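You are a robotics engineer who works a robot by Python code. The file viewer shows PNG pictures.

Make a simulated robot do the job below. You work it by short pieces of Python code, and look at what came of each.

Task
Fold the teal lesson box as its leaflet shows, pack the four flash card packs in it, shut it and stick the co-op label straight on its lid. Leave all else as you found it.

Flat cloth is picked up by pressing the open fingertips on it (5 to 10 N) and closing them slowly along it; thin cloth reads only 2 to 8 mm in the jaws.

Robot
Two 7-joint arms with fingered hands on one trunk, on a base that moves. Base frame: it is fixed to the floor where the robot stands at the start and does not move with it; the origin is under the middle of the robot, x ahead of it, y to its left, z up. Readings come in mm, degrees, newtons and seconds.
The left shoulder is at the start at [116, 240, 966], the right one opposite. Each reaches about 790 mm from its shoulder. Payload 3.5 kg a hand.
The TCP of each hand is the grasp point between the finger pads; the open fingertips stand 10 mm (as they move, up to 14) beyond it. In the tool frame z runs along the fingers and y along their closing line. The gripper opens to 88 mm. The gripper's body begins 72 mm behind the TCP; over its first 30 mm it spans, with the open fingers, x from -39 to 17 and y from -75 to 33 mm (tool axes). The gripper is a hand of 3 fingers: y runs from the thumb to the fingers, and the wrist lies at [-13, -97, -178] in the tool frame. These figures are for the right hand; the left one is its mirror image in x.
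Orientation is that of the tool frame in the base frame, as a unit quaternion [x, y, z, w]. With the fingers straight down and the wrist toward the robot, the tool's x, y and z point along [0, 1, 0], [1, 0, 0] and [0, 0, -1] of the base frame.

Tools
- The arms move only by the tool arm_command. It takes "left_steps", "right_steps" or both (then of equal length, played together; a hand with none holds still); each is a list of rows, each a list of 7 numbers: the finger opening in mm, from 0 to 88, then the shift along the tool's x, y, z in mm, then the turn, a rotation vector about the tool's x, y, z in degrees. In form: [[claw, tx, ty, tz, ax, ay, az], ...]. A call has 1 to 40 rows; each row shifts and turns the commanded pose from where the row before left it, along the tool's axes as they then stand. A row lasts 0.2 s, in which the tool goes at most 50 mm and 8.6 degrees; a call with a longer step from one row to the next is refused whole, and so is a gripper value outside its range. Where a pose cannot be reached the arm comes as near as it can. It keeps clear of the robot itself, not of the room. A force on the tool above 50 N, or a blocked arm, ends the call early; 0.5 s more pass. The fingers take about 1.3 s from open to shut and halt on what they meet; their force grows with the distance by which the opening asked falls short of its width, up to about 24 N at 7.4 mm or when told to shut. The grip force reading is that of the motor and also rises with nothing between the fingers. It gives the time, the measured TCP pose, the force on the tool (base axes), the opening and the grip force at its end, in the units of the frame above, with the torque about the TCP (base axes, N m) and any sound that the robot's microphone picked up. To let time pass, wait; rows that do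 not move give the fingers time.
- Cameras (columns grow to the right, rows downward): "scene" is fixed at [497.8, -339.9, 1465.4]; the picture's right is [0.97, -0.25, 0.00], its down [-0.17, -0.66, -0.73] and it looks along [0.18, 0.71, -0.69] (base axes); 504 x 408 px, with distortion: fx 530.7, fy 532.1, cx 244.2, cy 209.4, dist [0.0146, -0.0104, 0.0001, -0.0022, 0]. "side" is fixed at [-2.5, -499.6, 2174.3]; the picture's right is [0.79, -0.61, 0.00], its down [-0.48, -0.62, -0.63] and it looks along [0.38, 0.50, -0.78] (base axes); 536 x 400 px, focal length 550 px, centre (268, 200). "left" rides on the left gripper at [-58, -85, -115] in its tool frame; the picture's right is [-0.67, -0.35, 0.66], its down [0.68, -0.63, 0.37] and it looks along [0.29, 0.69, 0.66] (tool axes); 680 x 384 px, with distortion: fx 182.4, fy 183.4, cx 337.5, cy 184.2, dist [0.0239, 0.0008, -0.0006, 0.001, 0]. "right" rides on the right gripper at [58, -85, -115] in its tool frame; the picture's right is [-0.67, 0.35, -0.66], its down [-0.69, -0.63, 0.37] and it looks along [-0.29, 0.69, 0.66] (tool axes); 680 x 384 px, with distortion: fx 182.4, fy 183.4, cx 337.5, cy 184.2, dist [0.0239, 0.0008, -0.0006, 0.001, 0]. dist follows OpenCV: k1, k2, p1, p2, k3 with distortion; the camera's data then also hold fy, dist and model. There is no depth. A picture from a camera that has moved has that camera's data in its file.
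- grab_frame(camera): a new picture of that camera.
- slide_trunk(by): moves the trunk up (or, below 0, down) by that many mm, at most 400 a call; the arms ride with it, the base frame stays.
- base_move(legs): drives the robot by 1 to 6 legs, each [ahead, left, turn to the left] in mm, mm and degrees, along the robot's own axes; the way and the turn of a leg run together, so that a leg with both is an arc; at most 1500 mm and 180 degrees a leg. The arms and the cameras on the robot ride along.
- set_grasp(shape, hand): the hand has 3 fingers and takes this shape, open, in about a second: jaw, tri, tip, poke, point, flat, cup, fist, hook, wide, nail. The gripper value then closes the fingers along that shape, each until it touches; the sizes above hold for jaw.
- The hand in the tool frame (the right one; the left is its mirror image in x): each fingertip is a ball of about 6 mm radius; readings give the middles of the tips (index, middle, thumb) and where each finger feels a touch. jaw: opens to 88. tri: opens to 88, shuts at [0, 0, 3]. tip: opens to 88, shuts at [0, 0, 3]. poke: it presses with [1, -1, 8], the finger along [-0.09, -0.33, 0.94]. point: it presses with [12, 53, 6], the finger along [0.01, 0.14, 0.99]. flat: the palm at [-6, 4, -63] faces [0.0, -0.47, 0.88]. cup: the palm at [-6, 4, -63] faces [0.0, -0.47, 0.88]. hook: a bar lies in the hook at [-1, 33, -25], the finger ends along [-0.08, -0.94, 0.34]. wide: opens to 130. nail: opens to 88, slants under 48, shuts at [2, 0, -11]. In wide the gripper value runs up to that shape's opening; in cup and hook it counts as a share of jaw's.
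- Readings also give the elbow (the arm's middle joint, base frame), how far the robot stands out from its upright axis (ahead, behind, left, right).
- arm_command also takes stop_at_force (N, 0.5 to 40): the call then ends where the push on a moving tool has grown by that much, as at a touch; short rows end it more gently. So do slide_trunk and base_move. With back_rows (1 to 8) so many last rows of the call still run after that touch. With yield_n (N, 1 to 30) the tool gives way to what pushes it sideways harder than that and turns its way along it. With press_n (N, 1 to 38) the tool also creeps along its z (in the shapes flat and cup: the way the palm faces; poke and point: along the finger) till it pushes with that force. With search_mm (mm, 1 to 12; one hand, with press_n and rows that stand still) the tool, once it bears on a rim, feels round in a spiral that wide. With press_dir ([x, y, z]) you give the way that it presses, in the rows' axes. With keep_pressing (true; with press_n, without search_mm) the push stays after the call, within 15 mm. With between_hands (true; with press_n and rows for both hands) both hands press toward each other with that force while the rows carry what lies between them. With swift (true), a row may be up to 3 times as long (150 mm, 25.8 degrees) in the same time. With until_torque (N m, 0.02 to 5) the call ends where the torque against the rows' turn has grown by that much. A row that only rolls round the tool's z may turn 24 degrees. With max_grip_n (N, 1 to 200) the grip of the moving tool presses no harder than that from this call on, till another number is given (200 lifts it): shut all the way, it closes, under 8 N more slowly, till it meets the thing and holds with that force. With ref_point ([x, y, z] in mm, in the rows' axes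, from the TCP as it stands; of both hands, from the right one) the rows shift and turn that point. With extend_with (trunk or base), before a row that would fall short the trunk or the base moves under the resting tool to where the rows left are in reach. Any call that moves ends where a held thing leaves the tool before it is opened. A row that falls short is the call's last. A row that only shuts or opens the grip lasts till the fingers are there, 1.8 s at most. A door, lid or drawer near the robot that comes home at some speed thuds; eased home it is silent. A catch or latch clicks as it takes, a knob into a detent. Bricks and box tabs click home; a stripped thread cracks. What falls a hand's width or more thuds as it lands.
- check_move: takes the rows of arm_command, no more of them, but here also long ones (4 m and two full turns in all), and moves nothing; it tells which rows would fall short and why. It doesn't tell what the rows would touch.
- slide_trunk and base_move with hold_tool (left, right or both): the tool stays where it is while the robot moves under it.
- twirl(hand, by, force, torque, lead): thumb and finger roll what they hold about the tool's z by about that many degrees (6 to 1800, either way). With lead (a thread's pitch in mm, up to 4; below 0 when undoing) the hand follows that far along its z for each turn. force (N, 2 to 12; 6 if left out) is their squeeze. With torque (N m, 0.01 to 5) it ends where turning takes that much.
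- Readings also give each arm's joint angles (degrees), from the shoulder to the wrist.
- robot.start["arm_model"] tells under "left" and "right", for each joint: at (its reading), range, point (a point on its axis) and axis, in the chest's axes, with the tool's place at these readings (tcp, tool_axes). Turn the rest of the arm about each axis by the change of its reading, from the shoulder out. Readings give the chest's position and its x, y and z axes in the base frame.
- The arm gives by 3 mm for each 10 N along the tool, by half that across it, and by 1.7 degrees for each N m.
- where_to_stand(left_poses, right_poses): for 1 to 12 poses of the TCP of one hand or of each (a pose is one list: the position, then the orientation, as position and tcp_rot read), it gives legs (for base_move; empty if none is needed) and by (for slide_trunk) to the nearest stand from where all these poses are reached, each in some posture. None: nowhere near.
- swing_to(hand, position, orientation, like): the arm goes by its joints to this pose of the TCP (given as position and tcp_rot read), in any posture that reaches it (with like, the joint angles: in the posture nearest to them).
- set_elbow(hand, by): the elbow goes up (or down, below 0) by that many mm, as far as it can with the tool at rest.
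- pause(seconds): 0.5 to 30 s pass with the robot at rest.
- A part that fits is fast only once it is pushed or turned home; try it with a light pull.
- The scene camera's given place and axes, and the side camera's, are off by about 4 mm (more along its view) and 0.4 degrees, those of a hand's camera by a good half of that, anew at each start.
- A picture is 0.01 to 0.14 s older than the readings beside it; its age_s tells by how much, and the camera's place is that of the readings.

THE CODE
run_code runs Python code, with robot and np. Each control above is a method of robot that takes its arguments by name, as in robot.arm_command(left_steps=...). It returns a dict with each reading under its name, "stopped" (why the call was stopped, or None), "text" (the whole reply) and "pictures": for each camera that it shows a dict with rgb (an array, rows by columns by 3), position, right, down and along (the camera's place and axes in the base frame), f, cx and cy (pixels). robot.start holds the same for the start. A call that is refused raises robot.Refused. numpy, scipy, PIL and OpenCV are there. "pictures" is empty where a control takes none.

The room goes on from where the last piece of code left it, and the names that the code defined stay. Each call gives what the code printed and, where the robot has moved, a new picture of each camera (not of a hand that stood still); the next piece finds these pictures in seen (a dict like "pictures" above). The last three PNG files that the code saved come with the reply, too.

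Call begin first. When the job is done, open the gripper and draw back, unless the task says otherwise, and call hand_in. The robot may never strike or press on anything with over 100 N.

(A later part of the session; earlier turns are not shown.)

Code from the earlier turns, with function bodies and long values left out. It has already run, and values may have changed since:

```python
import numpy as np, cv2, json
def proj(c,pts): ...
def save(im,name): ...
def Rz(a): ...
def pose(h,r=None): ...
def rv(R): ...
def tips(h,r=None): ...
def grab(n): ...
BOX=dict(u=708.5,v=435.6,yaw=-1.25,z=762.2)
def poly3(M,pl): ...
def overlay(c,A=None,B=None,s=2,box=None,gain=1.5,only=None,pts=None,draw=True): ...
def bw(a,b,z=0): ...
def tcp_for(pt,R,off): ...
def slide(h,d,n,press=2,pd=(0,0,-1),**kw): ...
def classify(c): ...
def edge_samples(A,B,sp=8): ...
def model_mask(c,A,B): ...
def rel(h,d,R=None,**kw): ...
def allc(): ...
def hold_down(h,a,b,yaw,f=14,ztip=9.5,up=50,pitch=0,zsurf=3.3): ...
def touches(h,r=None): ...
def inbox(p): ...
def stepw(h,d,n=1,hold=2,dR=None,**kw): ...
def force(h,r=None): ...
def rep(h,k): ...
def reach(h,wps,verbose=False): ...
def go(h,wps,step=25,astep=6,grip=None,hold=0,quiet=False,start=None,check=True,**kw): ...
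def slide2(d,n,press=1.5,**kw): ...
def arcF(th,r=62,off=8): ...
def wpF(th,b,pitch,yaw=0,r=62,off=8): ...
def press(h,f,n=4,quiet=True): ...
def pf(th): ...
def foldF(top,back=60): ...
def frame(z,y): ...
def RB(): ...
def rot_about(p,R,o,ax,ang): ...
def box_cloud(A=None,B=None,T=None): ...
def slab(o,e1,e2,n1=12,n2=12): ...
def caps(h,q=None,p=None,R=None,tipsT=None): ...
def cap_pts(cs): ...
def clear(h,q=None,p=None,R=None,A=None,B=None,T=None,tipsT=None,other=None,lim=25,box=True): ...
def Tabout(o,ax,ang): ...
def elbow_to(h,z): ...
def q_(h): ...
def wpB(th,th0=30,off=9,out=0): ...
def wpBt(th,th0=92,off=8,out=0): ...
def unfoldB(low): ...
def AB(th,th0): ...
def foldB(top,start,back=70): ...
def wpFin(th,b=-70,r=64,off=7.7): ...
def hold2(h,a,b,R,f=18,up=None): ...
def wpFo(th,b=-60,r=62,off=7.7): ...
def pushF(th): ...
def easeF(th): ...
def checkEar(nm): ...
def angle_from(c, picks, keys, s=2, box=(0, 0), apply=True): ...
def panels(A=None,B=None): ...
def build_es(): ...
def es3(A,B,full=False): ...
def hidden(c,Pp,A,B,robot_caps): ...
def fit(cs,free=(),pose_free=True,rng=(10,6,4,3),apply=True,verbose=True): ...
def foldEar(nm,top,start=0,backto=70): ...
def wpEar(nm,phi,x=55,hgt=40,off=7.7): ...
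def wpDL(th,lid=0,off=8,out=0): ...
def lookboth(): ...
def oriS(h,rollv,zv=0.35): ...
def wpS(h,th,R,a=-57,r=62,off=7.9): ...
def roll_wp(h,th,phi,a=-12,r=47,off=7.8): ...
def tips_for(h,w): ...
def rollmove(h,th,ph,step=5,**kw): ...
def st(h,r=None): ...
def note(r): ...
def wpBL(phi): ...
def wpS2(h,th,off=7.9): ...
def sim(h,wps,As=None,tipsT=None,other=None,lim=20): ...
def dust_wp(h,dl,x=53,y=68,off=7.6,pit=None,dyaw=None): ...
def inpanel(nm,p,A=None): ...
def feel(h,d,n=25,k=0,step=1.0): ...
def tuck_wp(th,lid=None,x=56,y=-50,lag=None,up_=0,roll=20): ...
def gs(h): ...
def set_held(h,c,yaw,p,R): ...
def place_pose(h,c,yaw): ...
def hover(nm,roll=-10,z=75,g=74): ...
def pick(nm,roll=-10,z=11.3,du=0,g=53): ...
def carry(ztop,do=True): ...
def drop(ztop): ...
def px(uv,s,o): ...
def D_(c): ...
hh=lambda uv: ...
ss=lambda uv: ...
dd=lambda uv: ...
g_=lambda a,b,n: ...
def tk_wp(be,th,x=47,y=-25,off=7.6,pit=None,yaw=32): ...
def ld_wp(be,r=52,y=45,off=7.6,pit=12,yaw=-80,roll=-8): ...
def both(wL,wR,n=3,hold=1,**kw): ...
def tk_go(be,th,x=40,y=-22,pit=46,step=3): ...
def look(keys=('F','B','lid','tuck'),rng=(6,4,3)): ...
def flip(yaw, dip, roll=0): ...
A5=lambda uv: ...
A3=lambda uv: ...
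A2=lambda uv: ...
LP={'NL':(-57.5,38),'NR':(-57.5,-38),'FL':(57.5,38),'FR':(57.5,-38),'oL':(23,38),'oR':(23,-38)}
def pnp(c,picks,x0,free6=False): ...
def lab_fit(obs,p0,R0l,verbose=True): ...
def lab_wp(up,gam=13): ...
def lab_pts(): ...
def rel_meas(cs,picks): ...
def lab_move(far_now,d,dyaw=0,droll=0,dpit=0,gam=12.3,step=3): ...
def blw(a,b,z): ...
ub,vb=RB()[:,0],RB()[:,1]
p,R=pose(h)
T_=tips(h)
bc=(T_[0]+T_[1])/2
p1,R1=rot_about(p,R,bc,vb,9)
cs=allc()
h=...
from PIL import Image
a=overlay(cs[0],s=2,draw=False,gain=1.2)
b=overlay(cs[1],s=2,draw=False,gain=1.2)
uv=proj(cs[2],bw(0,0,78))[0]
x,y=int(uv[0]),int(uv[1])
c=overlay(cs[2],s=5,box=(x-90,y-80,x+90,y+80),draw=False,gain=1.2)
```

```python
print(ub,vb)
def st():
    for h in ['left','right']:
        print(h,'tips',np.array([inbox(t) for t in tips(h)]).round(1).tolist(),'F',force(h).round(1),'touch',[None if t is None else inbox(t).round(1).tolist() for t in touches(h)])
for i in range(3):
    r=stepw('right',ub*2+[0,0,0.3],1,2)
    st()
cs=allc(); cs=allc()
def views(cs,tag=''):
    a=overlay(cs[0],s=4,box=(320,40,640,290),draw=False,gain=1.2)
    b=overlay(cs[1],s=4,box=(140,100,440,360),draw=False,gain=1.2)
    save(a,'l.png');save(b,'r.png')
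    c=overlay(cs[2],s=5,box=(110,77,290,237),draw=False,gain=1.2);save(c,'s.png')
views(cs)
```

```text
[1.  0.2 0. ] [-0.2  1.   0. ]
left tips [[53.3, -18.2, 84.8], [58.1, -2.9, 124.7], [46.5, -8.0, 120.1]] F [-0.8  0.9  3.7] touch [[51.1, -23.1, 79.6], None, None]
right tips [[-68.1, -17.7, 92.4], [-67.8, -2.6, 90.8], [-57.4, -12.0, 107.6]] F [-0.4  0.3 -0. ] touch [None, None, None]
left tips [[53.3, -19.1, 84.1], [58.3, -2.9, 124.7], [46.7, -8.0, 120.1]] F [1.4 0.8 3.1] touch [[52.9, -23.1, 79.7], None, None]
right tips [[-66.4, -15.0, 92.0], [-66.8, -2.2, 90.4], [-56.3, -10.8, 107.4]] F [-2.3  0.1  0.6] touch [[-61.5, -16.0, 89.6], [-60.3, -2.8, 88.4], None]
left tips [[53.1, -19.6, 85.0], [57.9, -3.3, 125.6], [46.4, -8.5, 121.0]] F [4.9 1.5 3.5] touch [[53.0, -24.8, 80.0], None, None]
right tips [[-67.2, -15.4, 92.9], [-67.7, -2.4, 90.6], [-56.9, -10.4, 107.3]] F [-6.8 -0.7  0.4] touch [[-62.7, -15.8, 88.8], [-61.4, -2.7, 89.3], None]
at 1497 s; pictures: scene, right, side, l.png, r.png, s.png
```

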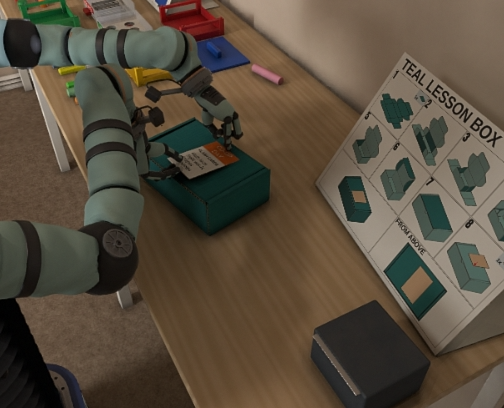

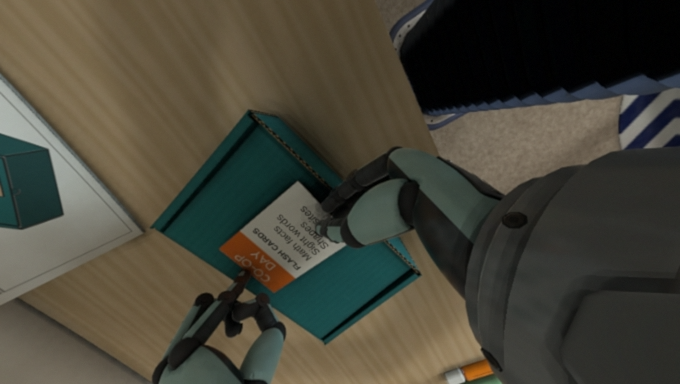

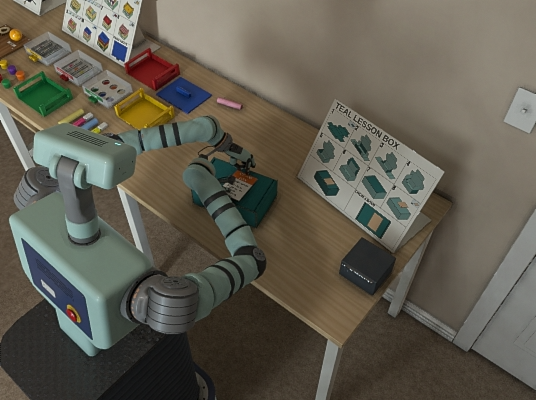

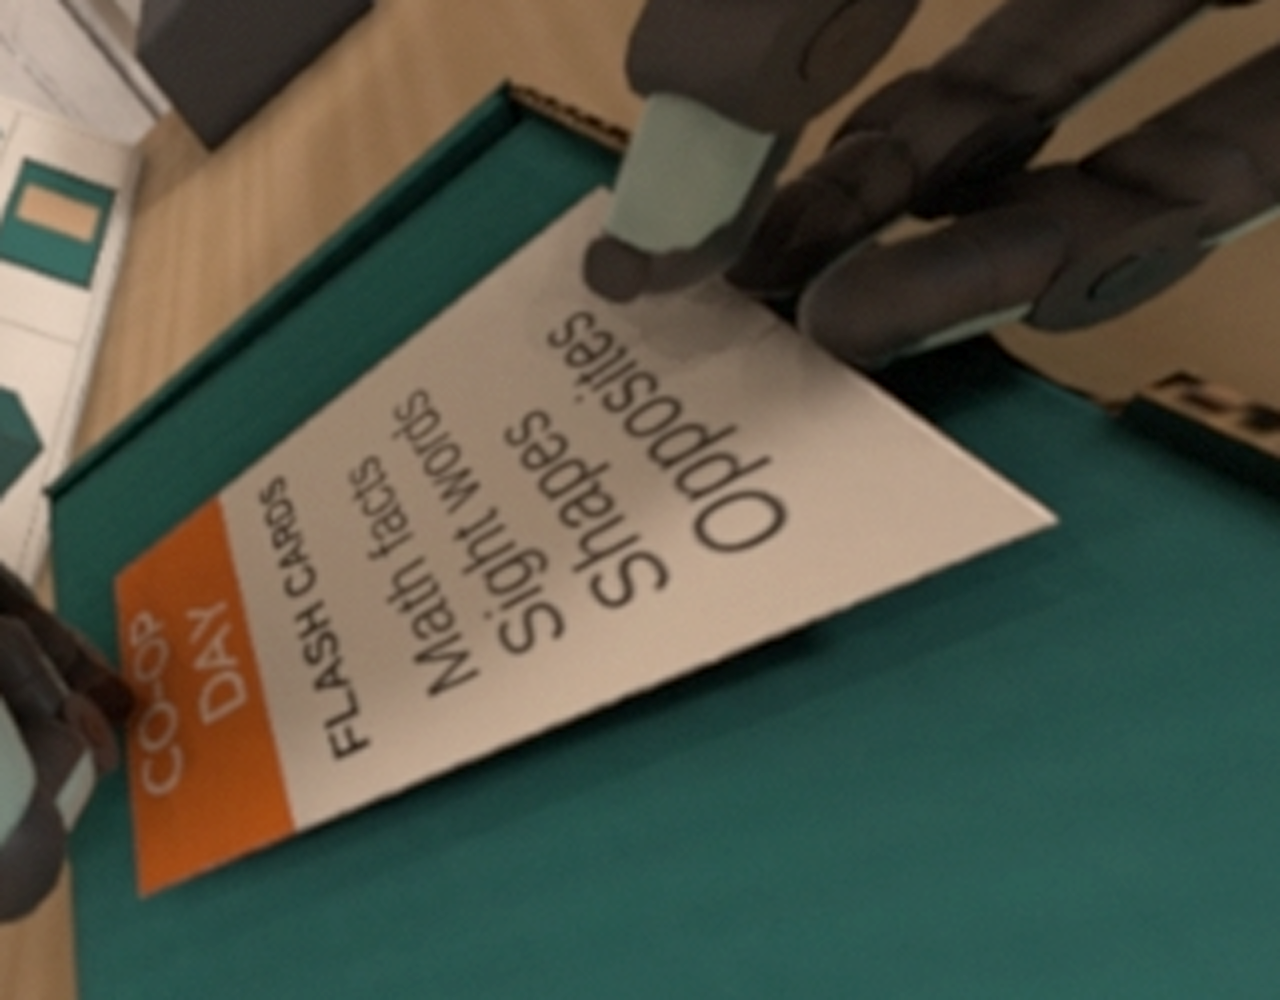

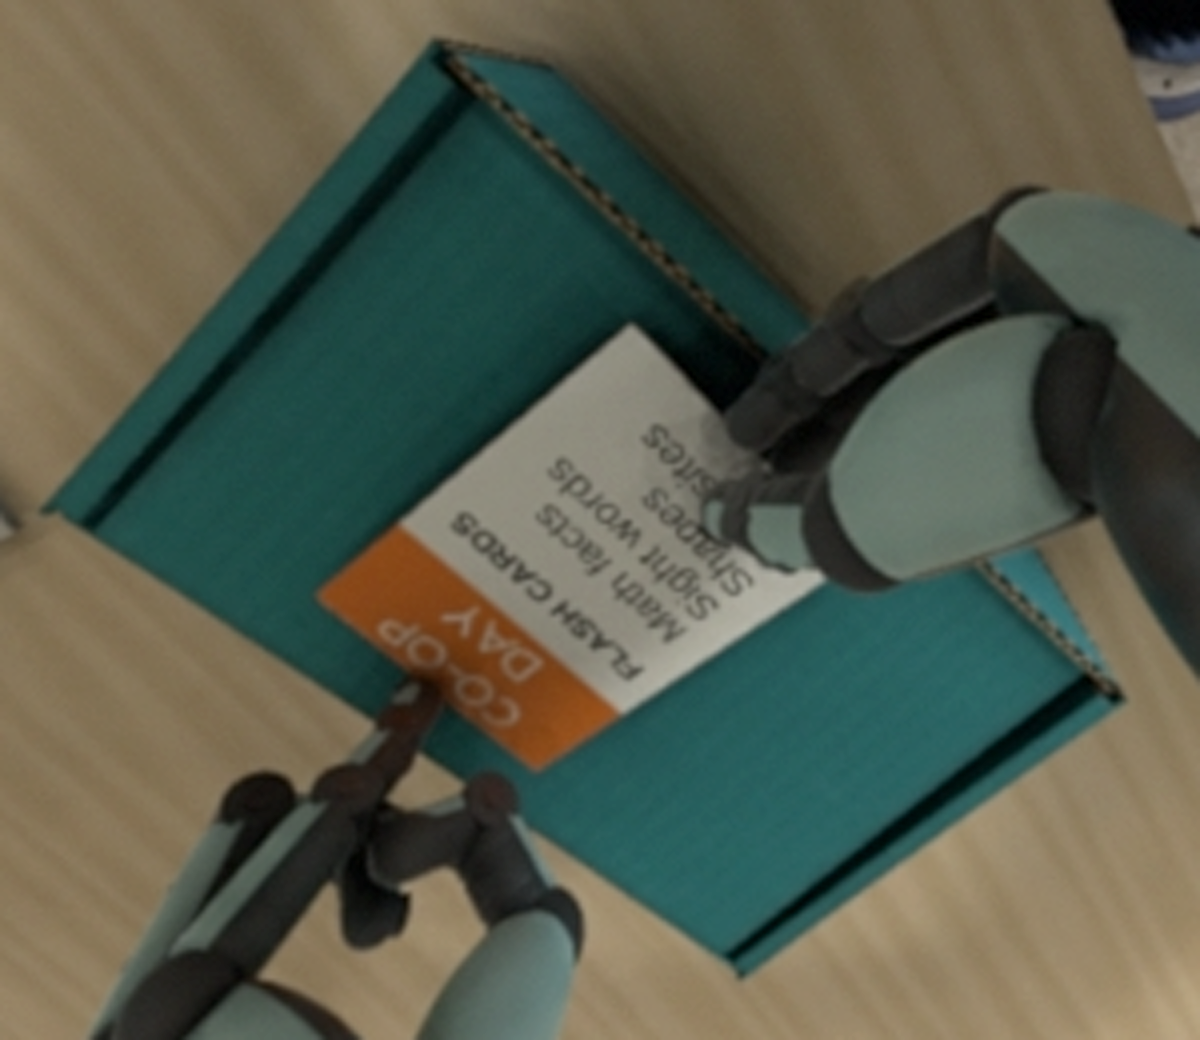

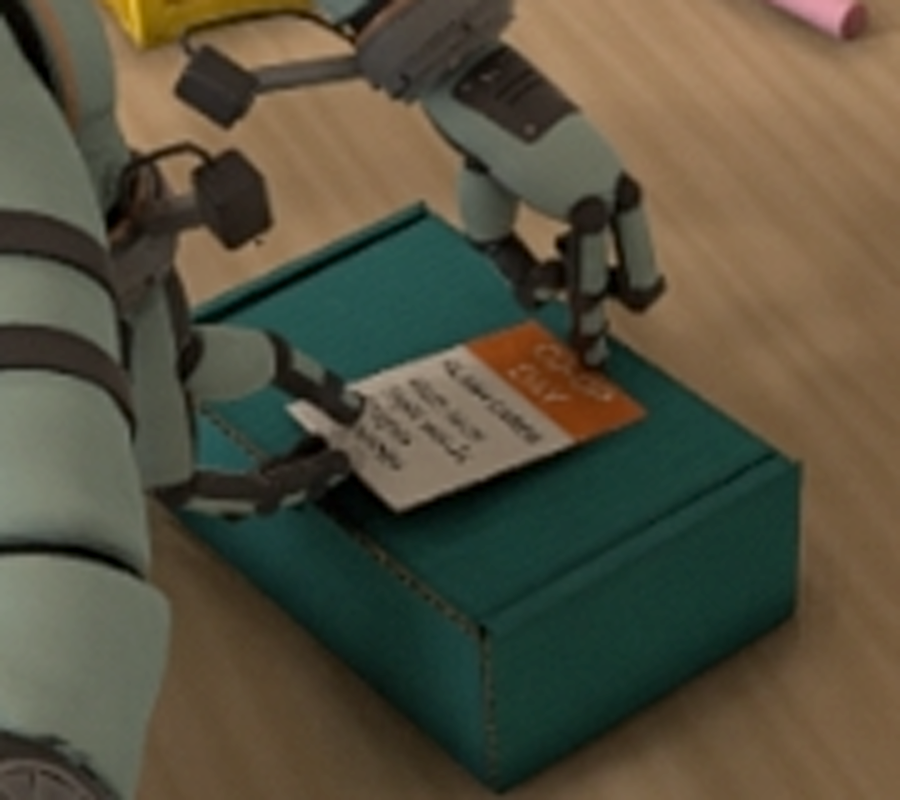

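```python
r=stepw('right',-ub*1.5,1,2); st()
cs=allc(); cs=allc()
for c in cs[:3]:
    _,B2=fit([c],[],rng=(8,3,2),apply=False,verbose=True); print(B2)
views(cs)
print(LP)
```

```text
left tips [[53.5, -21.1, 83.5], [58.4, -5.8, 124.7], [46.8, -10.0, 118.8]] F [4.5 0.6 3.7] touch [[52.2, -25.7, 77.7], None, None]
right tips [[-68.0, -15.6, 91.0], [-66.6, -1.4, 92.8], [-57.5, -10.6, 106.9]] F [-4.1 -0.6 -0.3] touch [[-62.5, -15.8, 91.2], [-60.6, -2.1, 91.7], None]
fit u 704.7(0.4) v 331.2(0.6) yaw 14.4(0.3) n [42] med 0.33
{'u': np.float64(704.7025598840606), 'v': np.float64(331.16850883834667), 'yaw': np.float64(14.417941395685613), 'z': 762.2}
fit u 704.4(0.2) v 325.8(0.2) yaw 14.6(0.2) n [91] med 0.18
{'u': np.float64(704.4061595784536), 'v': np.float64(325.83621750525003), 'yaw': np.float64(14.550793690161983), 'z': 762.2}
fit u 704.5(0.5) v 329.4(0.7) yaw 14.7(0.3) n [152] med 0.56
{'u': np.float64(704.4908853003553), 'v': np.float64(329.4141521906762), 'yaw': np.float64(14.698121119195172), 'z': 762.2}
{'NL': (-57.5, 38), 'NR': (-57.5, -38), 'FL': (57.5, 38), 'FR': (57.5, -38), 'oL': (23, 38), 'oR': (23, -38)}
at 1498 s; pictures: scene, side, l.png, r.png, s.png
```

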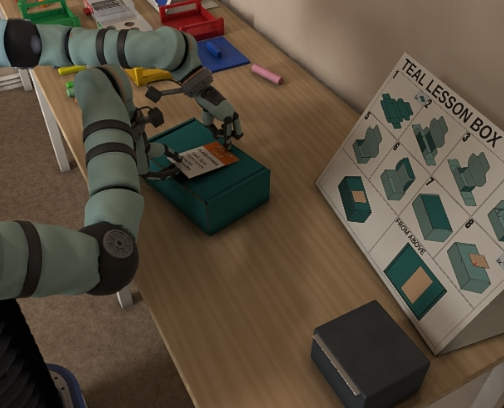

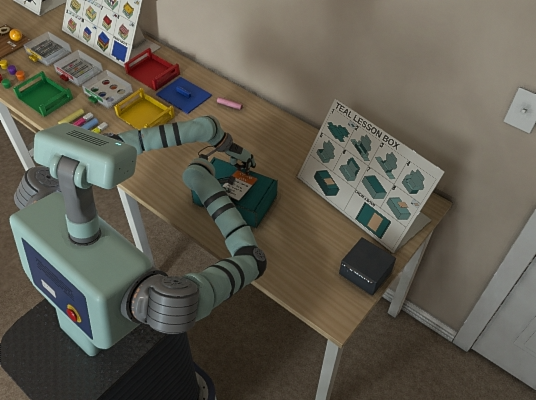

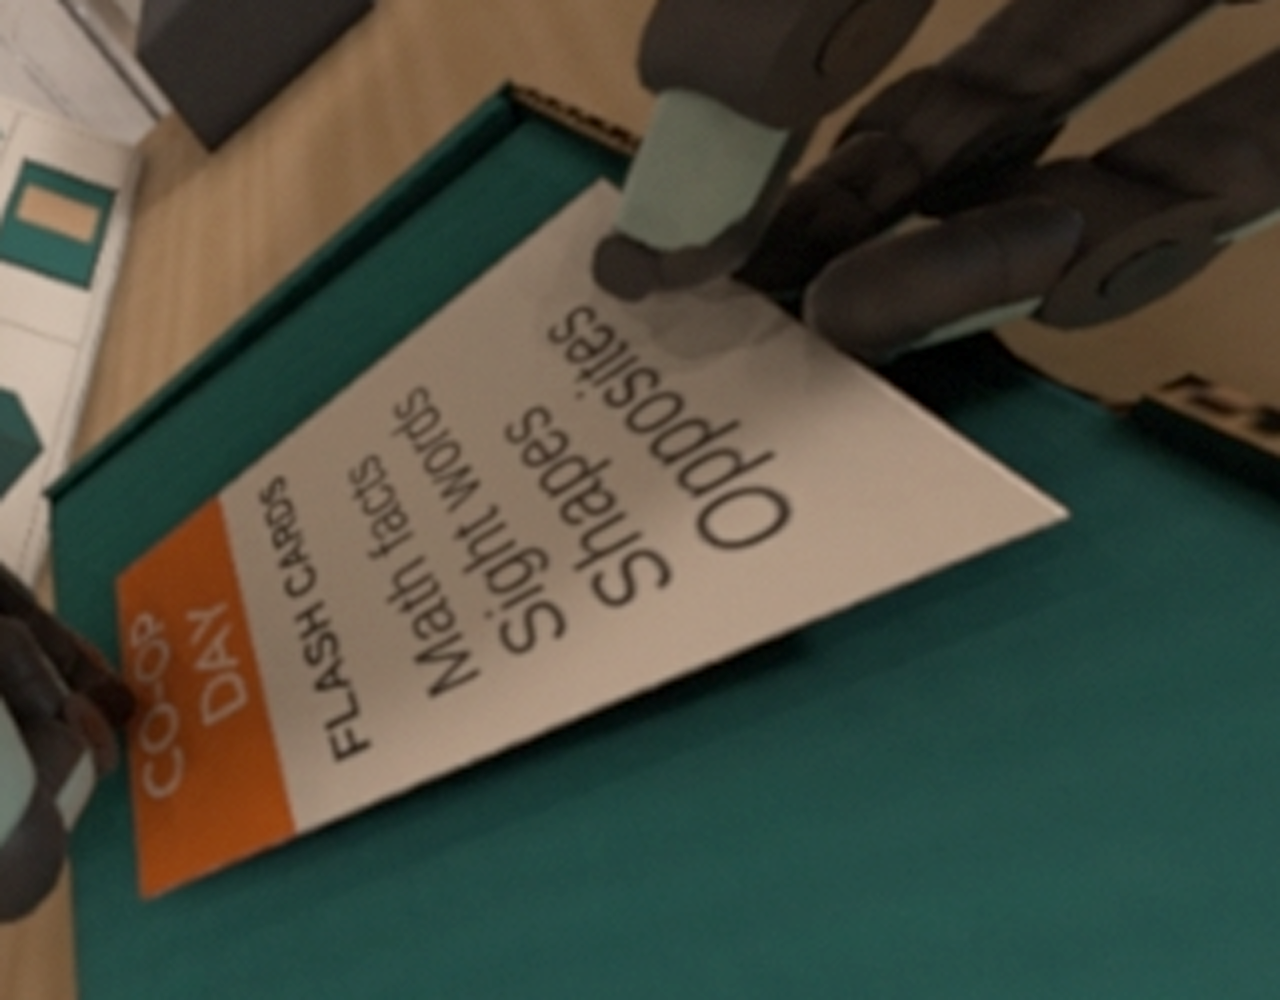

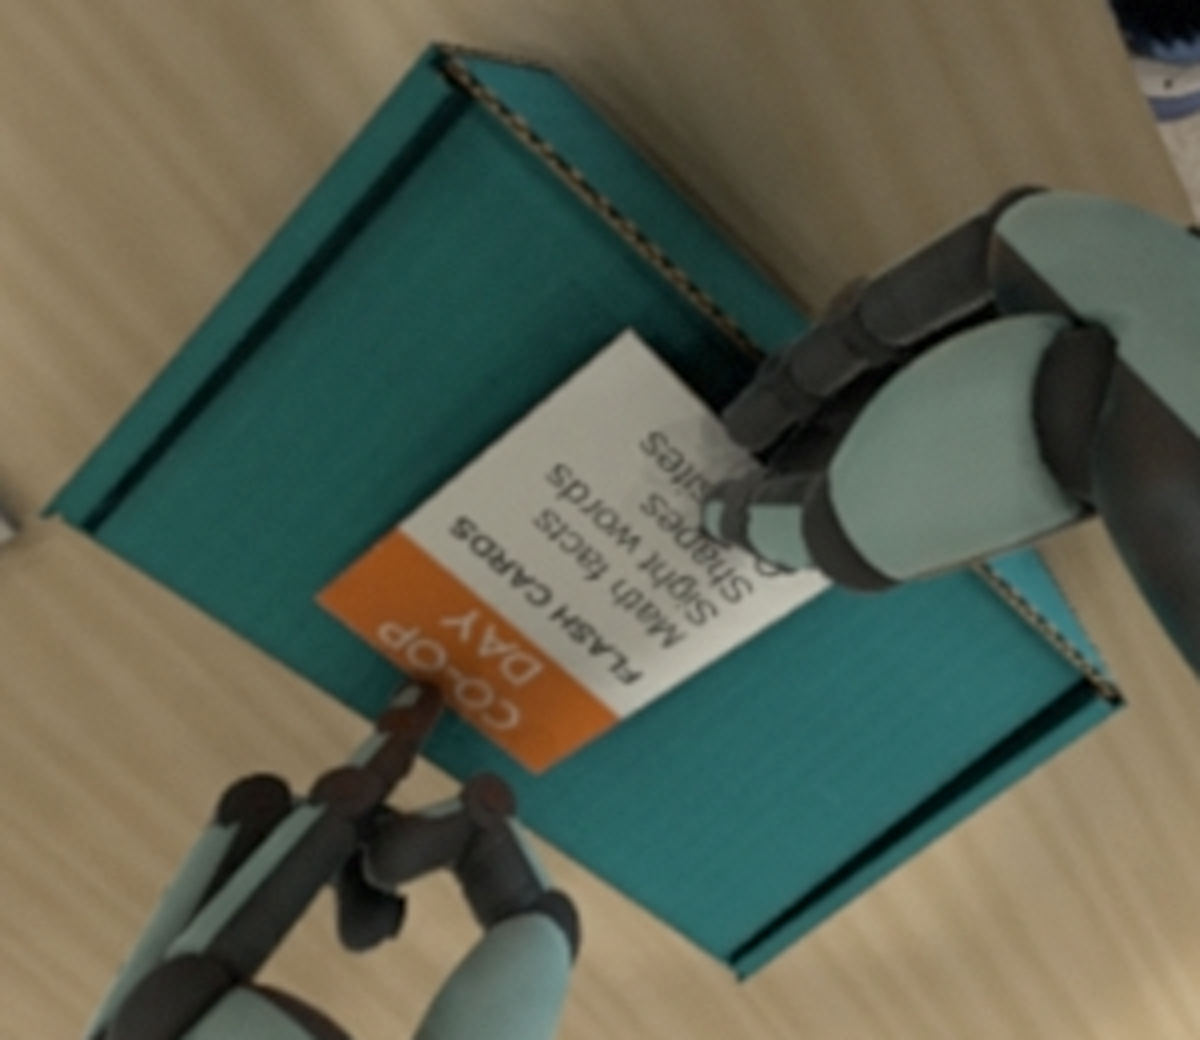

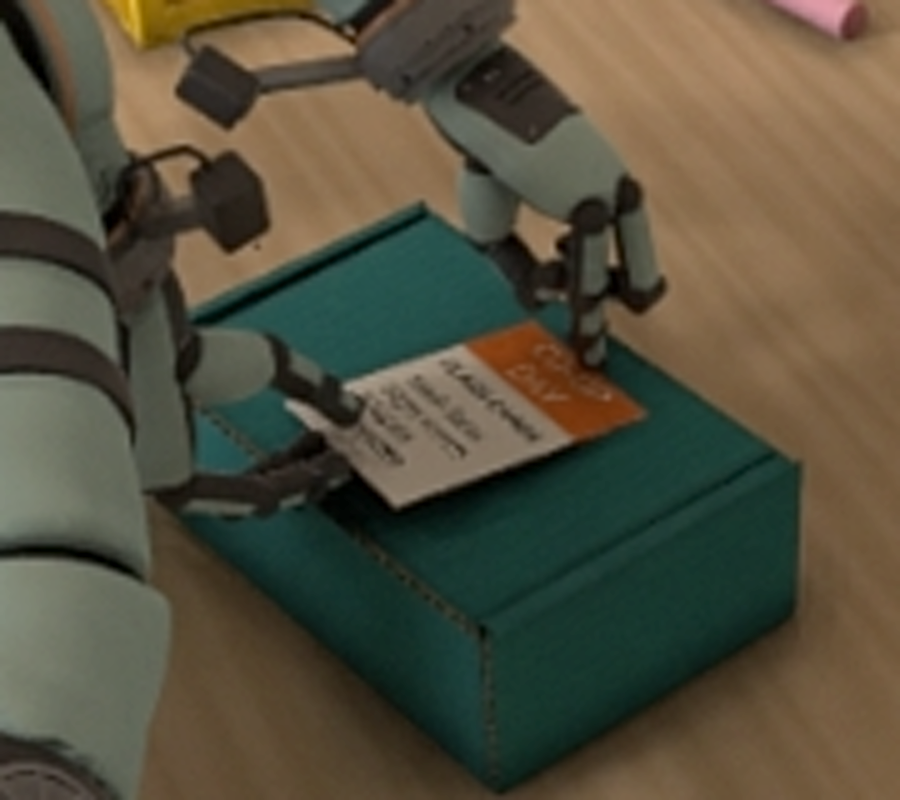

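```python
rel_meas(cs,{0:(4,(320,40),{'NL':(1070,515),'NR':(604,180),'FL':(143,898),'FR':(116,578),'oL':(297,833),'oR':(218,497)}),
 1:(4,(140,100),{'NR':(630,329),'FR':(316,598),'FL':(538,774),'oR':(400,527),'oL':(621,718)}),
 2:(5,(110,77),{'NL':(284,402),'NR':(398,508),'FL':(534,321),'FR':(648,414),'oL':(467,344),'oR':(575,443)})})
# leaflet from-above view
c=cs[2]
save(overlay(cs[2],s=8,box=(370,230,460,330),draw=False,gain=1.2),'lf1.png')
save(overlay(cs[0],s=10,box=(280,60,370,190),draw=False,gain=1.2),'lf2.png')
```

```text
fit u 704.7(0.4) v 331.3(0.6) yaw 14.4(0.3) n [42] med 0.33
  cam 0 far [ 51.7 -21.1  79.1] near [-62.4 -13.3  91.3] ypr [-3.9  6.1 -0.4] maxres 0.4
fit u 703.2(0.2) v 329.9(0.3) yaw 14.4(0.2) n [93] med 0.22
  cam 1 far [ 52.4 -20.7  78.6] near [-61.7 -13.7  91.5] ypr [-3.5  6.5  0.6] maxres 0.3
fit u 704.5(0.5) v 329.4(0.7) yaw 14.7(0.3) n [152] med 0.56
  cam 2 far [ 55.  -15.6  76. ] near [-59.   -7.4  88.5] ypr [-4.1  6.2  1. ] maxres 0.7
at 1498 s; pictures: lf1.png, lf2.png
```

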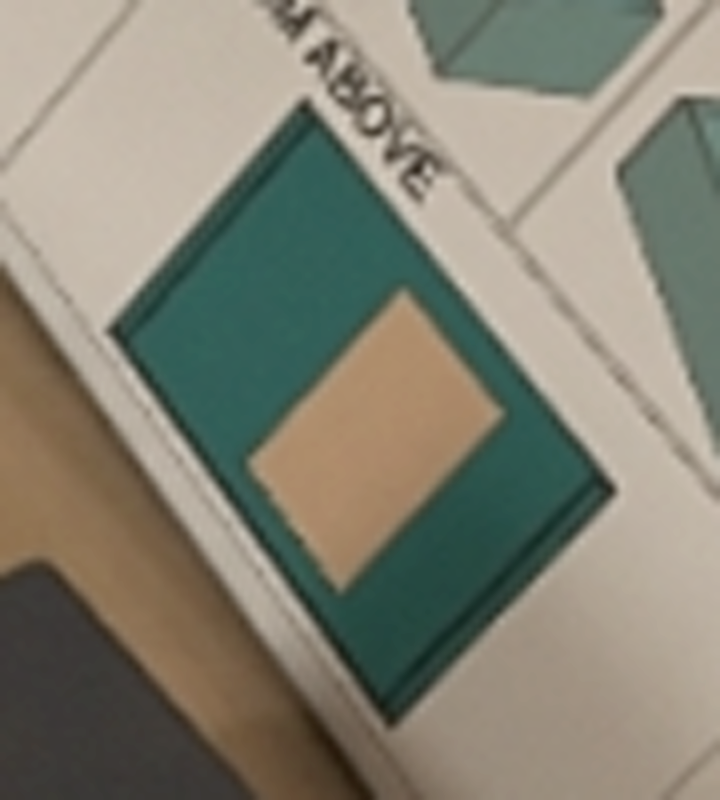

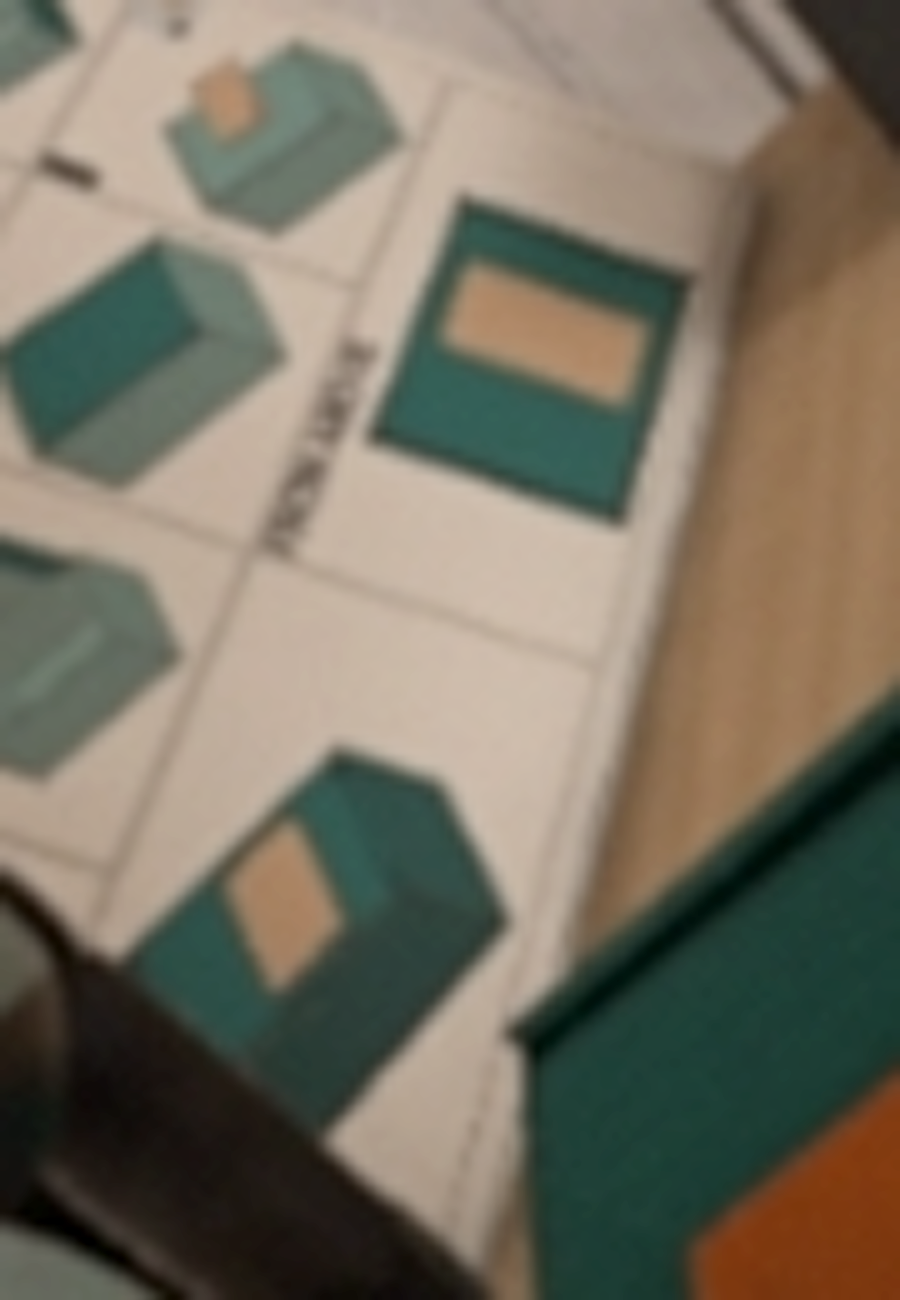

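```python
ub=Rz(BOX['yaw'])@np.array([1.,0,0]); vb=Rz(BOX['yaw'])@np.array([0,1.,0])
piv=bw(52.5,-24,79)
for i in range(4):
    p,R=pose('right')
    d=Rz(0.92)@(p-piv)+piv-p
    stepw('right',d,1,2,dR=[0,0,0.92]); st()
cs=allc(); cs=allc(); views(cs)
```

```text
left tips [[53.5, -21.1, 83.5], [58.4, -5.8, 124.7], [46.8, -10.0, 118.8]] F [6.3 0.1 3. ] touch [[52.8, -25.8, 77.4], None, None]
right tips [[-67.4, -19.3, 91.9], [-66.7, -4.5, 91.0], [-56.3, -13.3, 107.2]] F [-5.4 -0.1  0.5] touch [None, [-60.5, -5.6, 90.9], None]
left tips [[53.4, -21.3, 83.5], [58.3, -5.9, 124.7], [46.7, -10.2, 118.8]] F [5.5 0.  2.9] touch [[51.8, -24.2, 77.9], None, None]
right tips [[-66.6, -20.4, 92.9], [-66.9, -7.1, 90.8], [-57.1, -15.4, 107.6]] F [-4.5 -0.3  0.4] touch [[-62.5, -21.5, 90.2], [-61.8, -7.0, 89.8], None]
left tips [[53.3, -21.2, 83.4], [58.2, -5.9, 124.6], [46.6, -10.2, 118.7]] F [ 5.  -0.1  3.1] touch [[51.6, -25.0, 77.8], None, None]
right tips [[-66.0, -21.7, 94.3], [-67.6, -8.4, 91.3], [-56.5, -16.5, 109.0]] F [-4.3 -1.   0.5] touch [[-62.4, -22.4, 92.0], [-61.8, -8.6, 90.2], None]
left tips [[53.3, -21.0, 83.5], [58.2, -5.2, 124.1], [46.6, -9.9, 118.8]] F [5.6 0.3 3. ] touch [[52.8, -25.8, 78.7], None, None]
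right tips [[-65.4, -23.9, 93.3], [-66.8, -10.4, 91.9], [-56.1, -18.7, 108.0]] F [-6.5 -0.9  0.5] touch [[-60.1, -24.2, 91.4], [-60.6, -10.3, 91.0], None]
at 1502 s; pictures: scene, right, side, l.png, r.png, s.png
```

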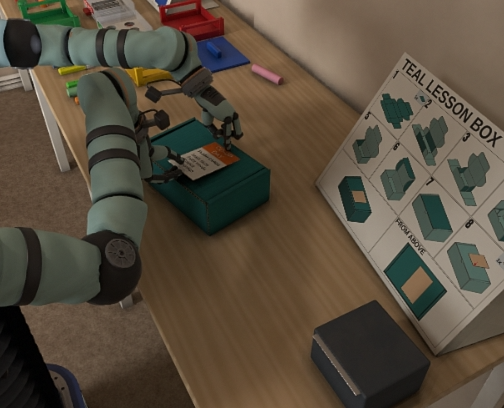

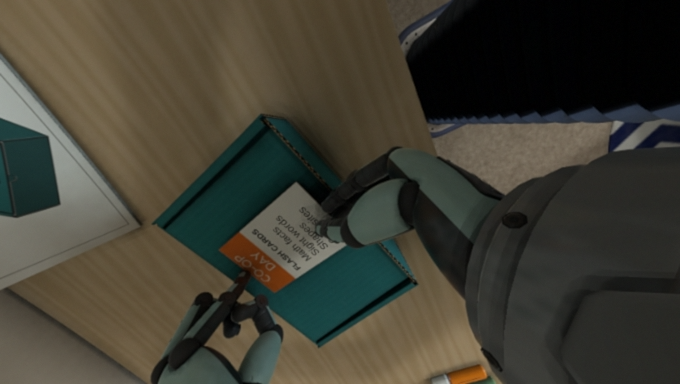

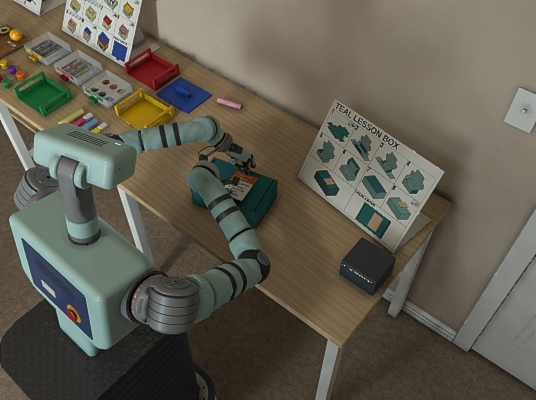

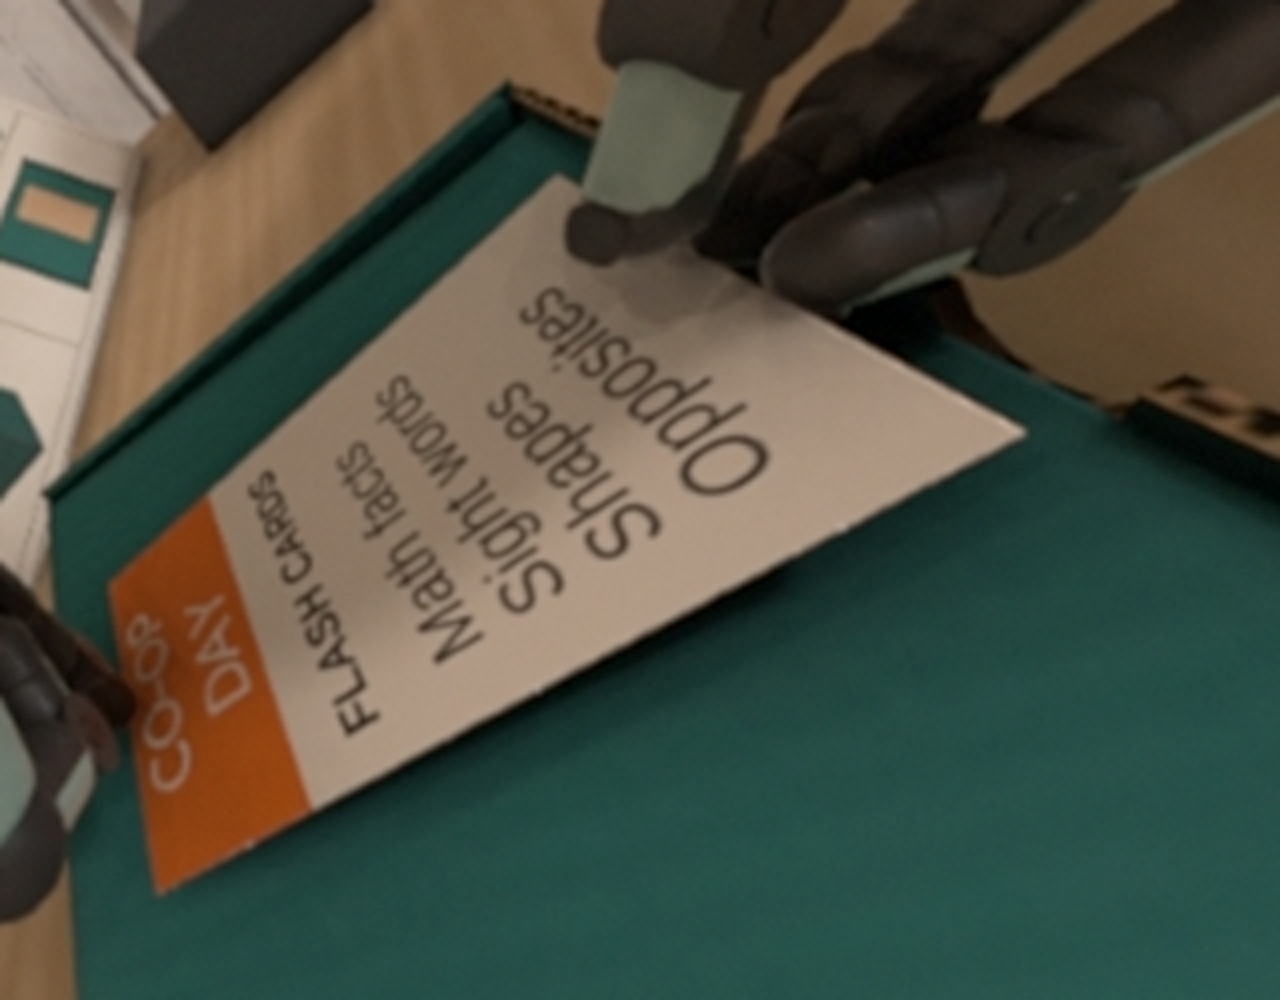

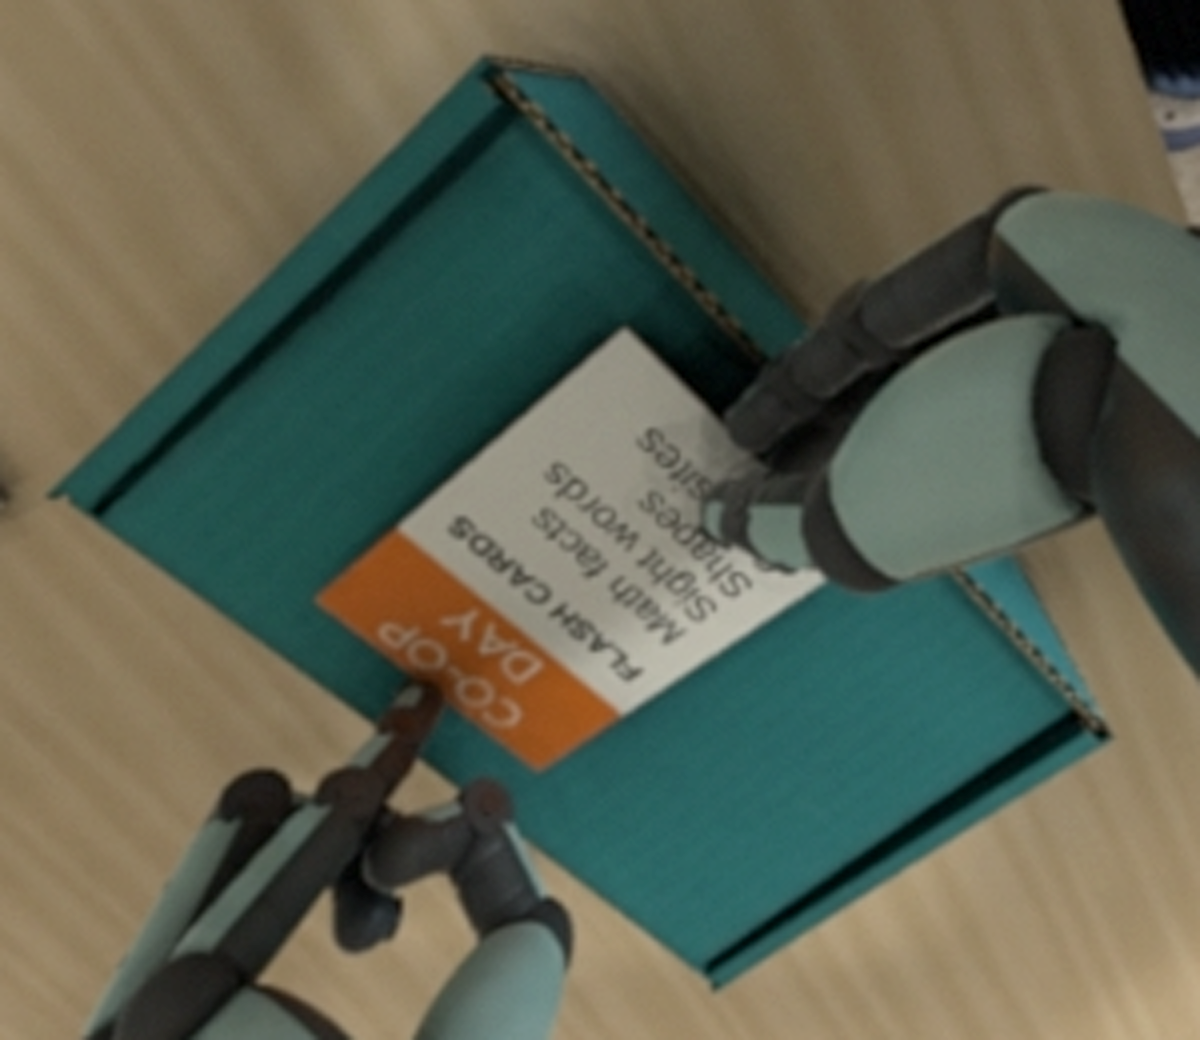

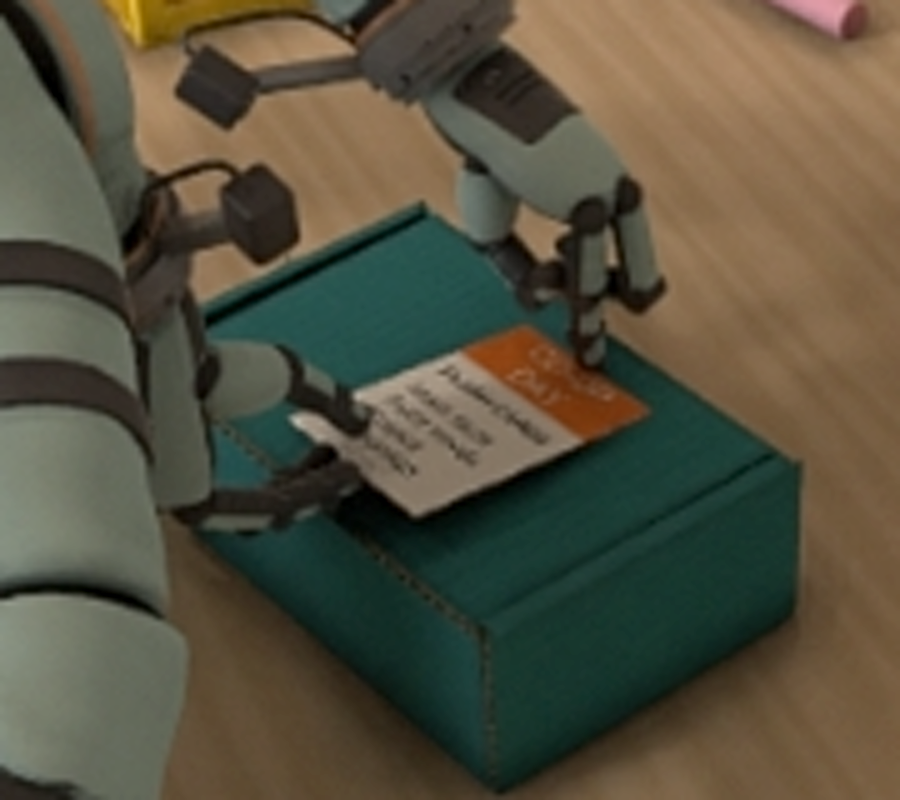

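```python
rel_meas(cs,{0:(4,(320,40),{'NL':(1028,432),'NR':(558,174),'FL':(158,894),'FR':(107,585),'oL':(313,809),'oR':(209,495)}),
 1:(4,(140,100),{'NR':(625,325),'FR':(315,600),'FL':(539,772),'oR':(398,527),'oL':(620,716)}),
 2:(5,(110,77),{'NL':(289,417),'NR':(415,518),'FL':(528,324),'FR':(651,411),'oL':(463,351),'oR':(583,443)})})
```

```text
fit u 704.8(0.4) v 331.1(0.6) yaw 14.4(0.3) n [40] med 0.33
  cam 0 far [ 51.  -20.6  79.2] near [-63.4 -21.7  91.1] ypr [ 0.5  6.  -0.6] maxres 0.5
fit u 704.7(0.2) v 326.1(0.2) yaw 14.4(0.2) n [90] med 0.2
  cam 1 far [ 51.7 -16.3  78.8] near [-62.6 -17.9  90.8] ypr [0.8 6.  0.8] maxres 0.5
fit u 704.4(0.5) v 329.4(0.7) yaw 14.7(0.4) n [148] med 0.6
  cam 2 far [ 56.1 -13.3  74.2] near [-58.3 -13.1  85.6] ypr [-0.1  5.7  0.7] maxres 0.6
at 1502 s; pictures: none, as the robot has not moved
```

```python
p0r,_=pose('right');p0l,_=pose('left')
def st2():
    print('R d',(Rz(-BOX['yaw'])@(pose('right')[0]-p0r)).round(1),'F',force('right').round(1),'| L d',(Rz(-BOX['yaw'])@(pose('left')[0]-p0l)).round(1),'F',force('left').round(1),'touch',[None if t is None else inbox(t).round(1).tolist() for t in touches('right')[:2]+touches('left')[:1]])
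st2()
press('left',1.5,n=5); st2()
cs=allc(); cs=allc(); views(cs)
```

```text
R d [0. 0. 0.] F [-6.5 -0.9  0.5] | L d [0. 0. 0.] F [5.6 0.3 3. ] touch [[-60.1, -24.2, 91.4], [-60.6, -10.3, 91.0], [52.8, -25.8, 78.7]]
R d [ 0.5 -0.1 -0.2] F [-5.1 -0.8  0.5] | L d [0.4 0.1 0. ] F [4.5 0.3 2.1] touch [[-61.0, -24.5, 90.2], [-60.6, -11.3, 89.7], [53.2, -24.2, 77.7]]
at 1503 s; pictures: scene, side, l.png, r.png, s.png
```

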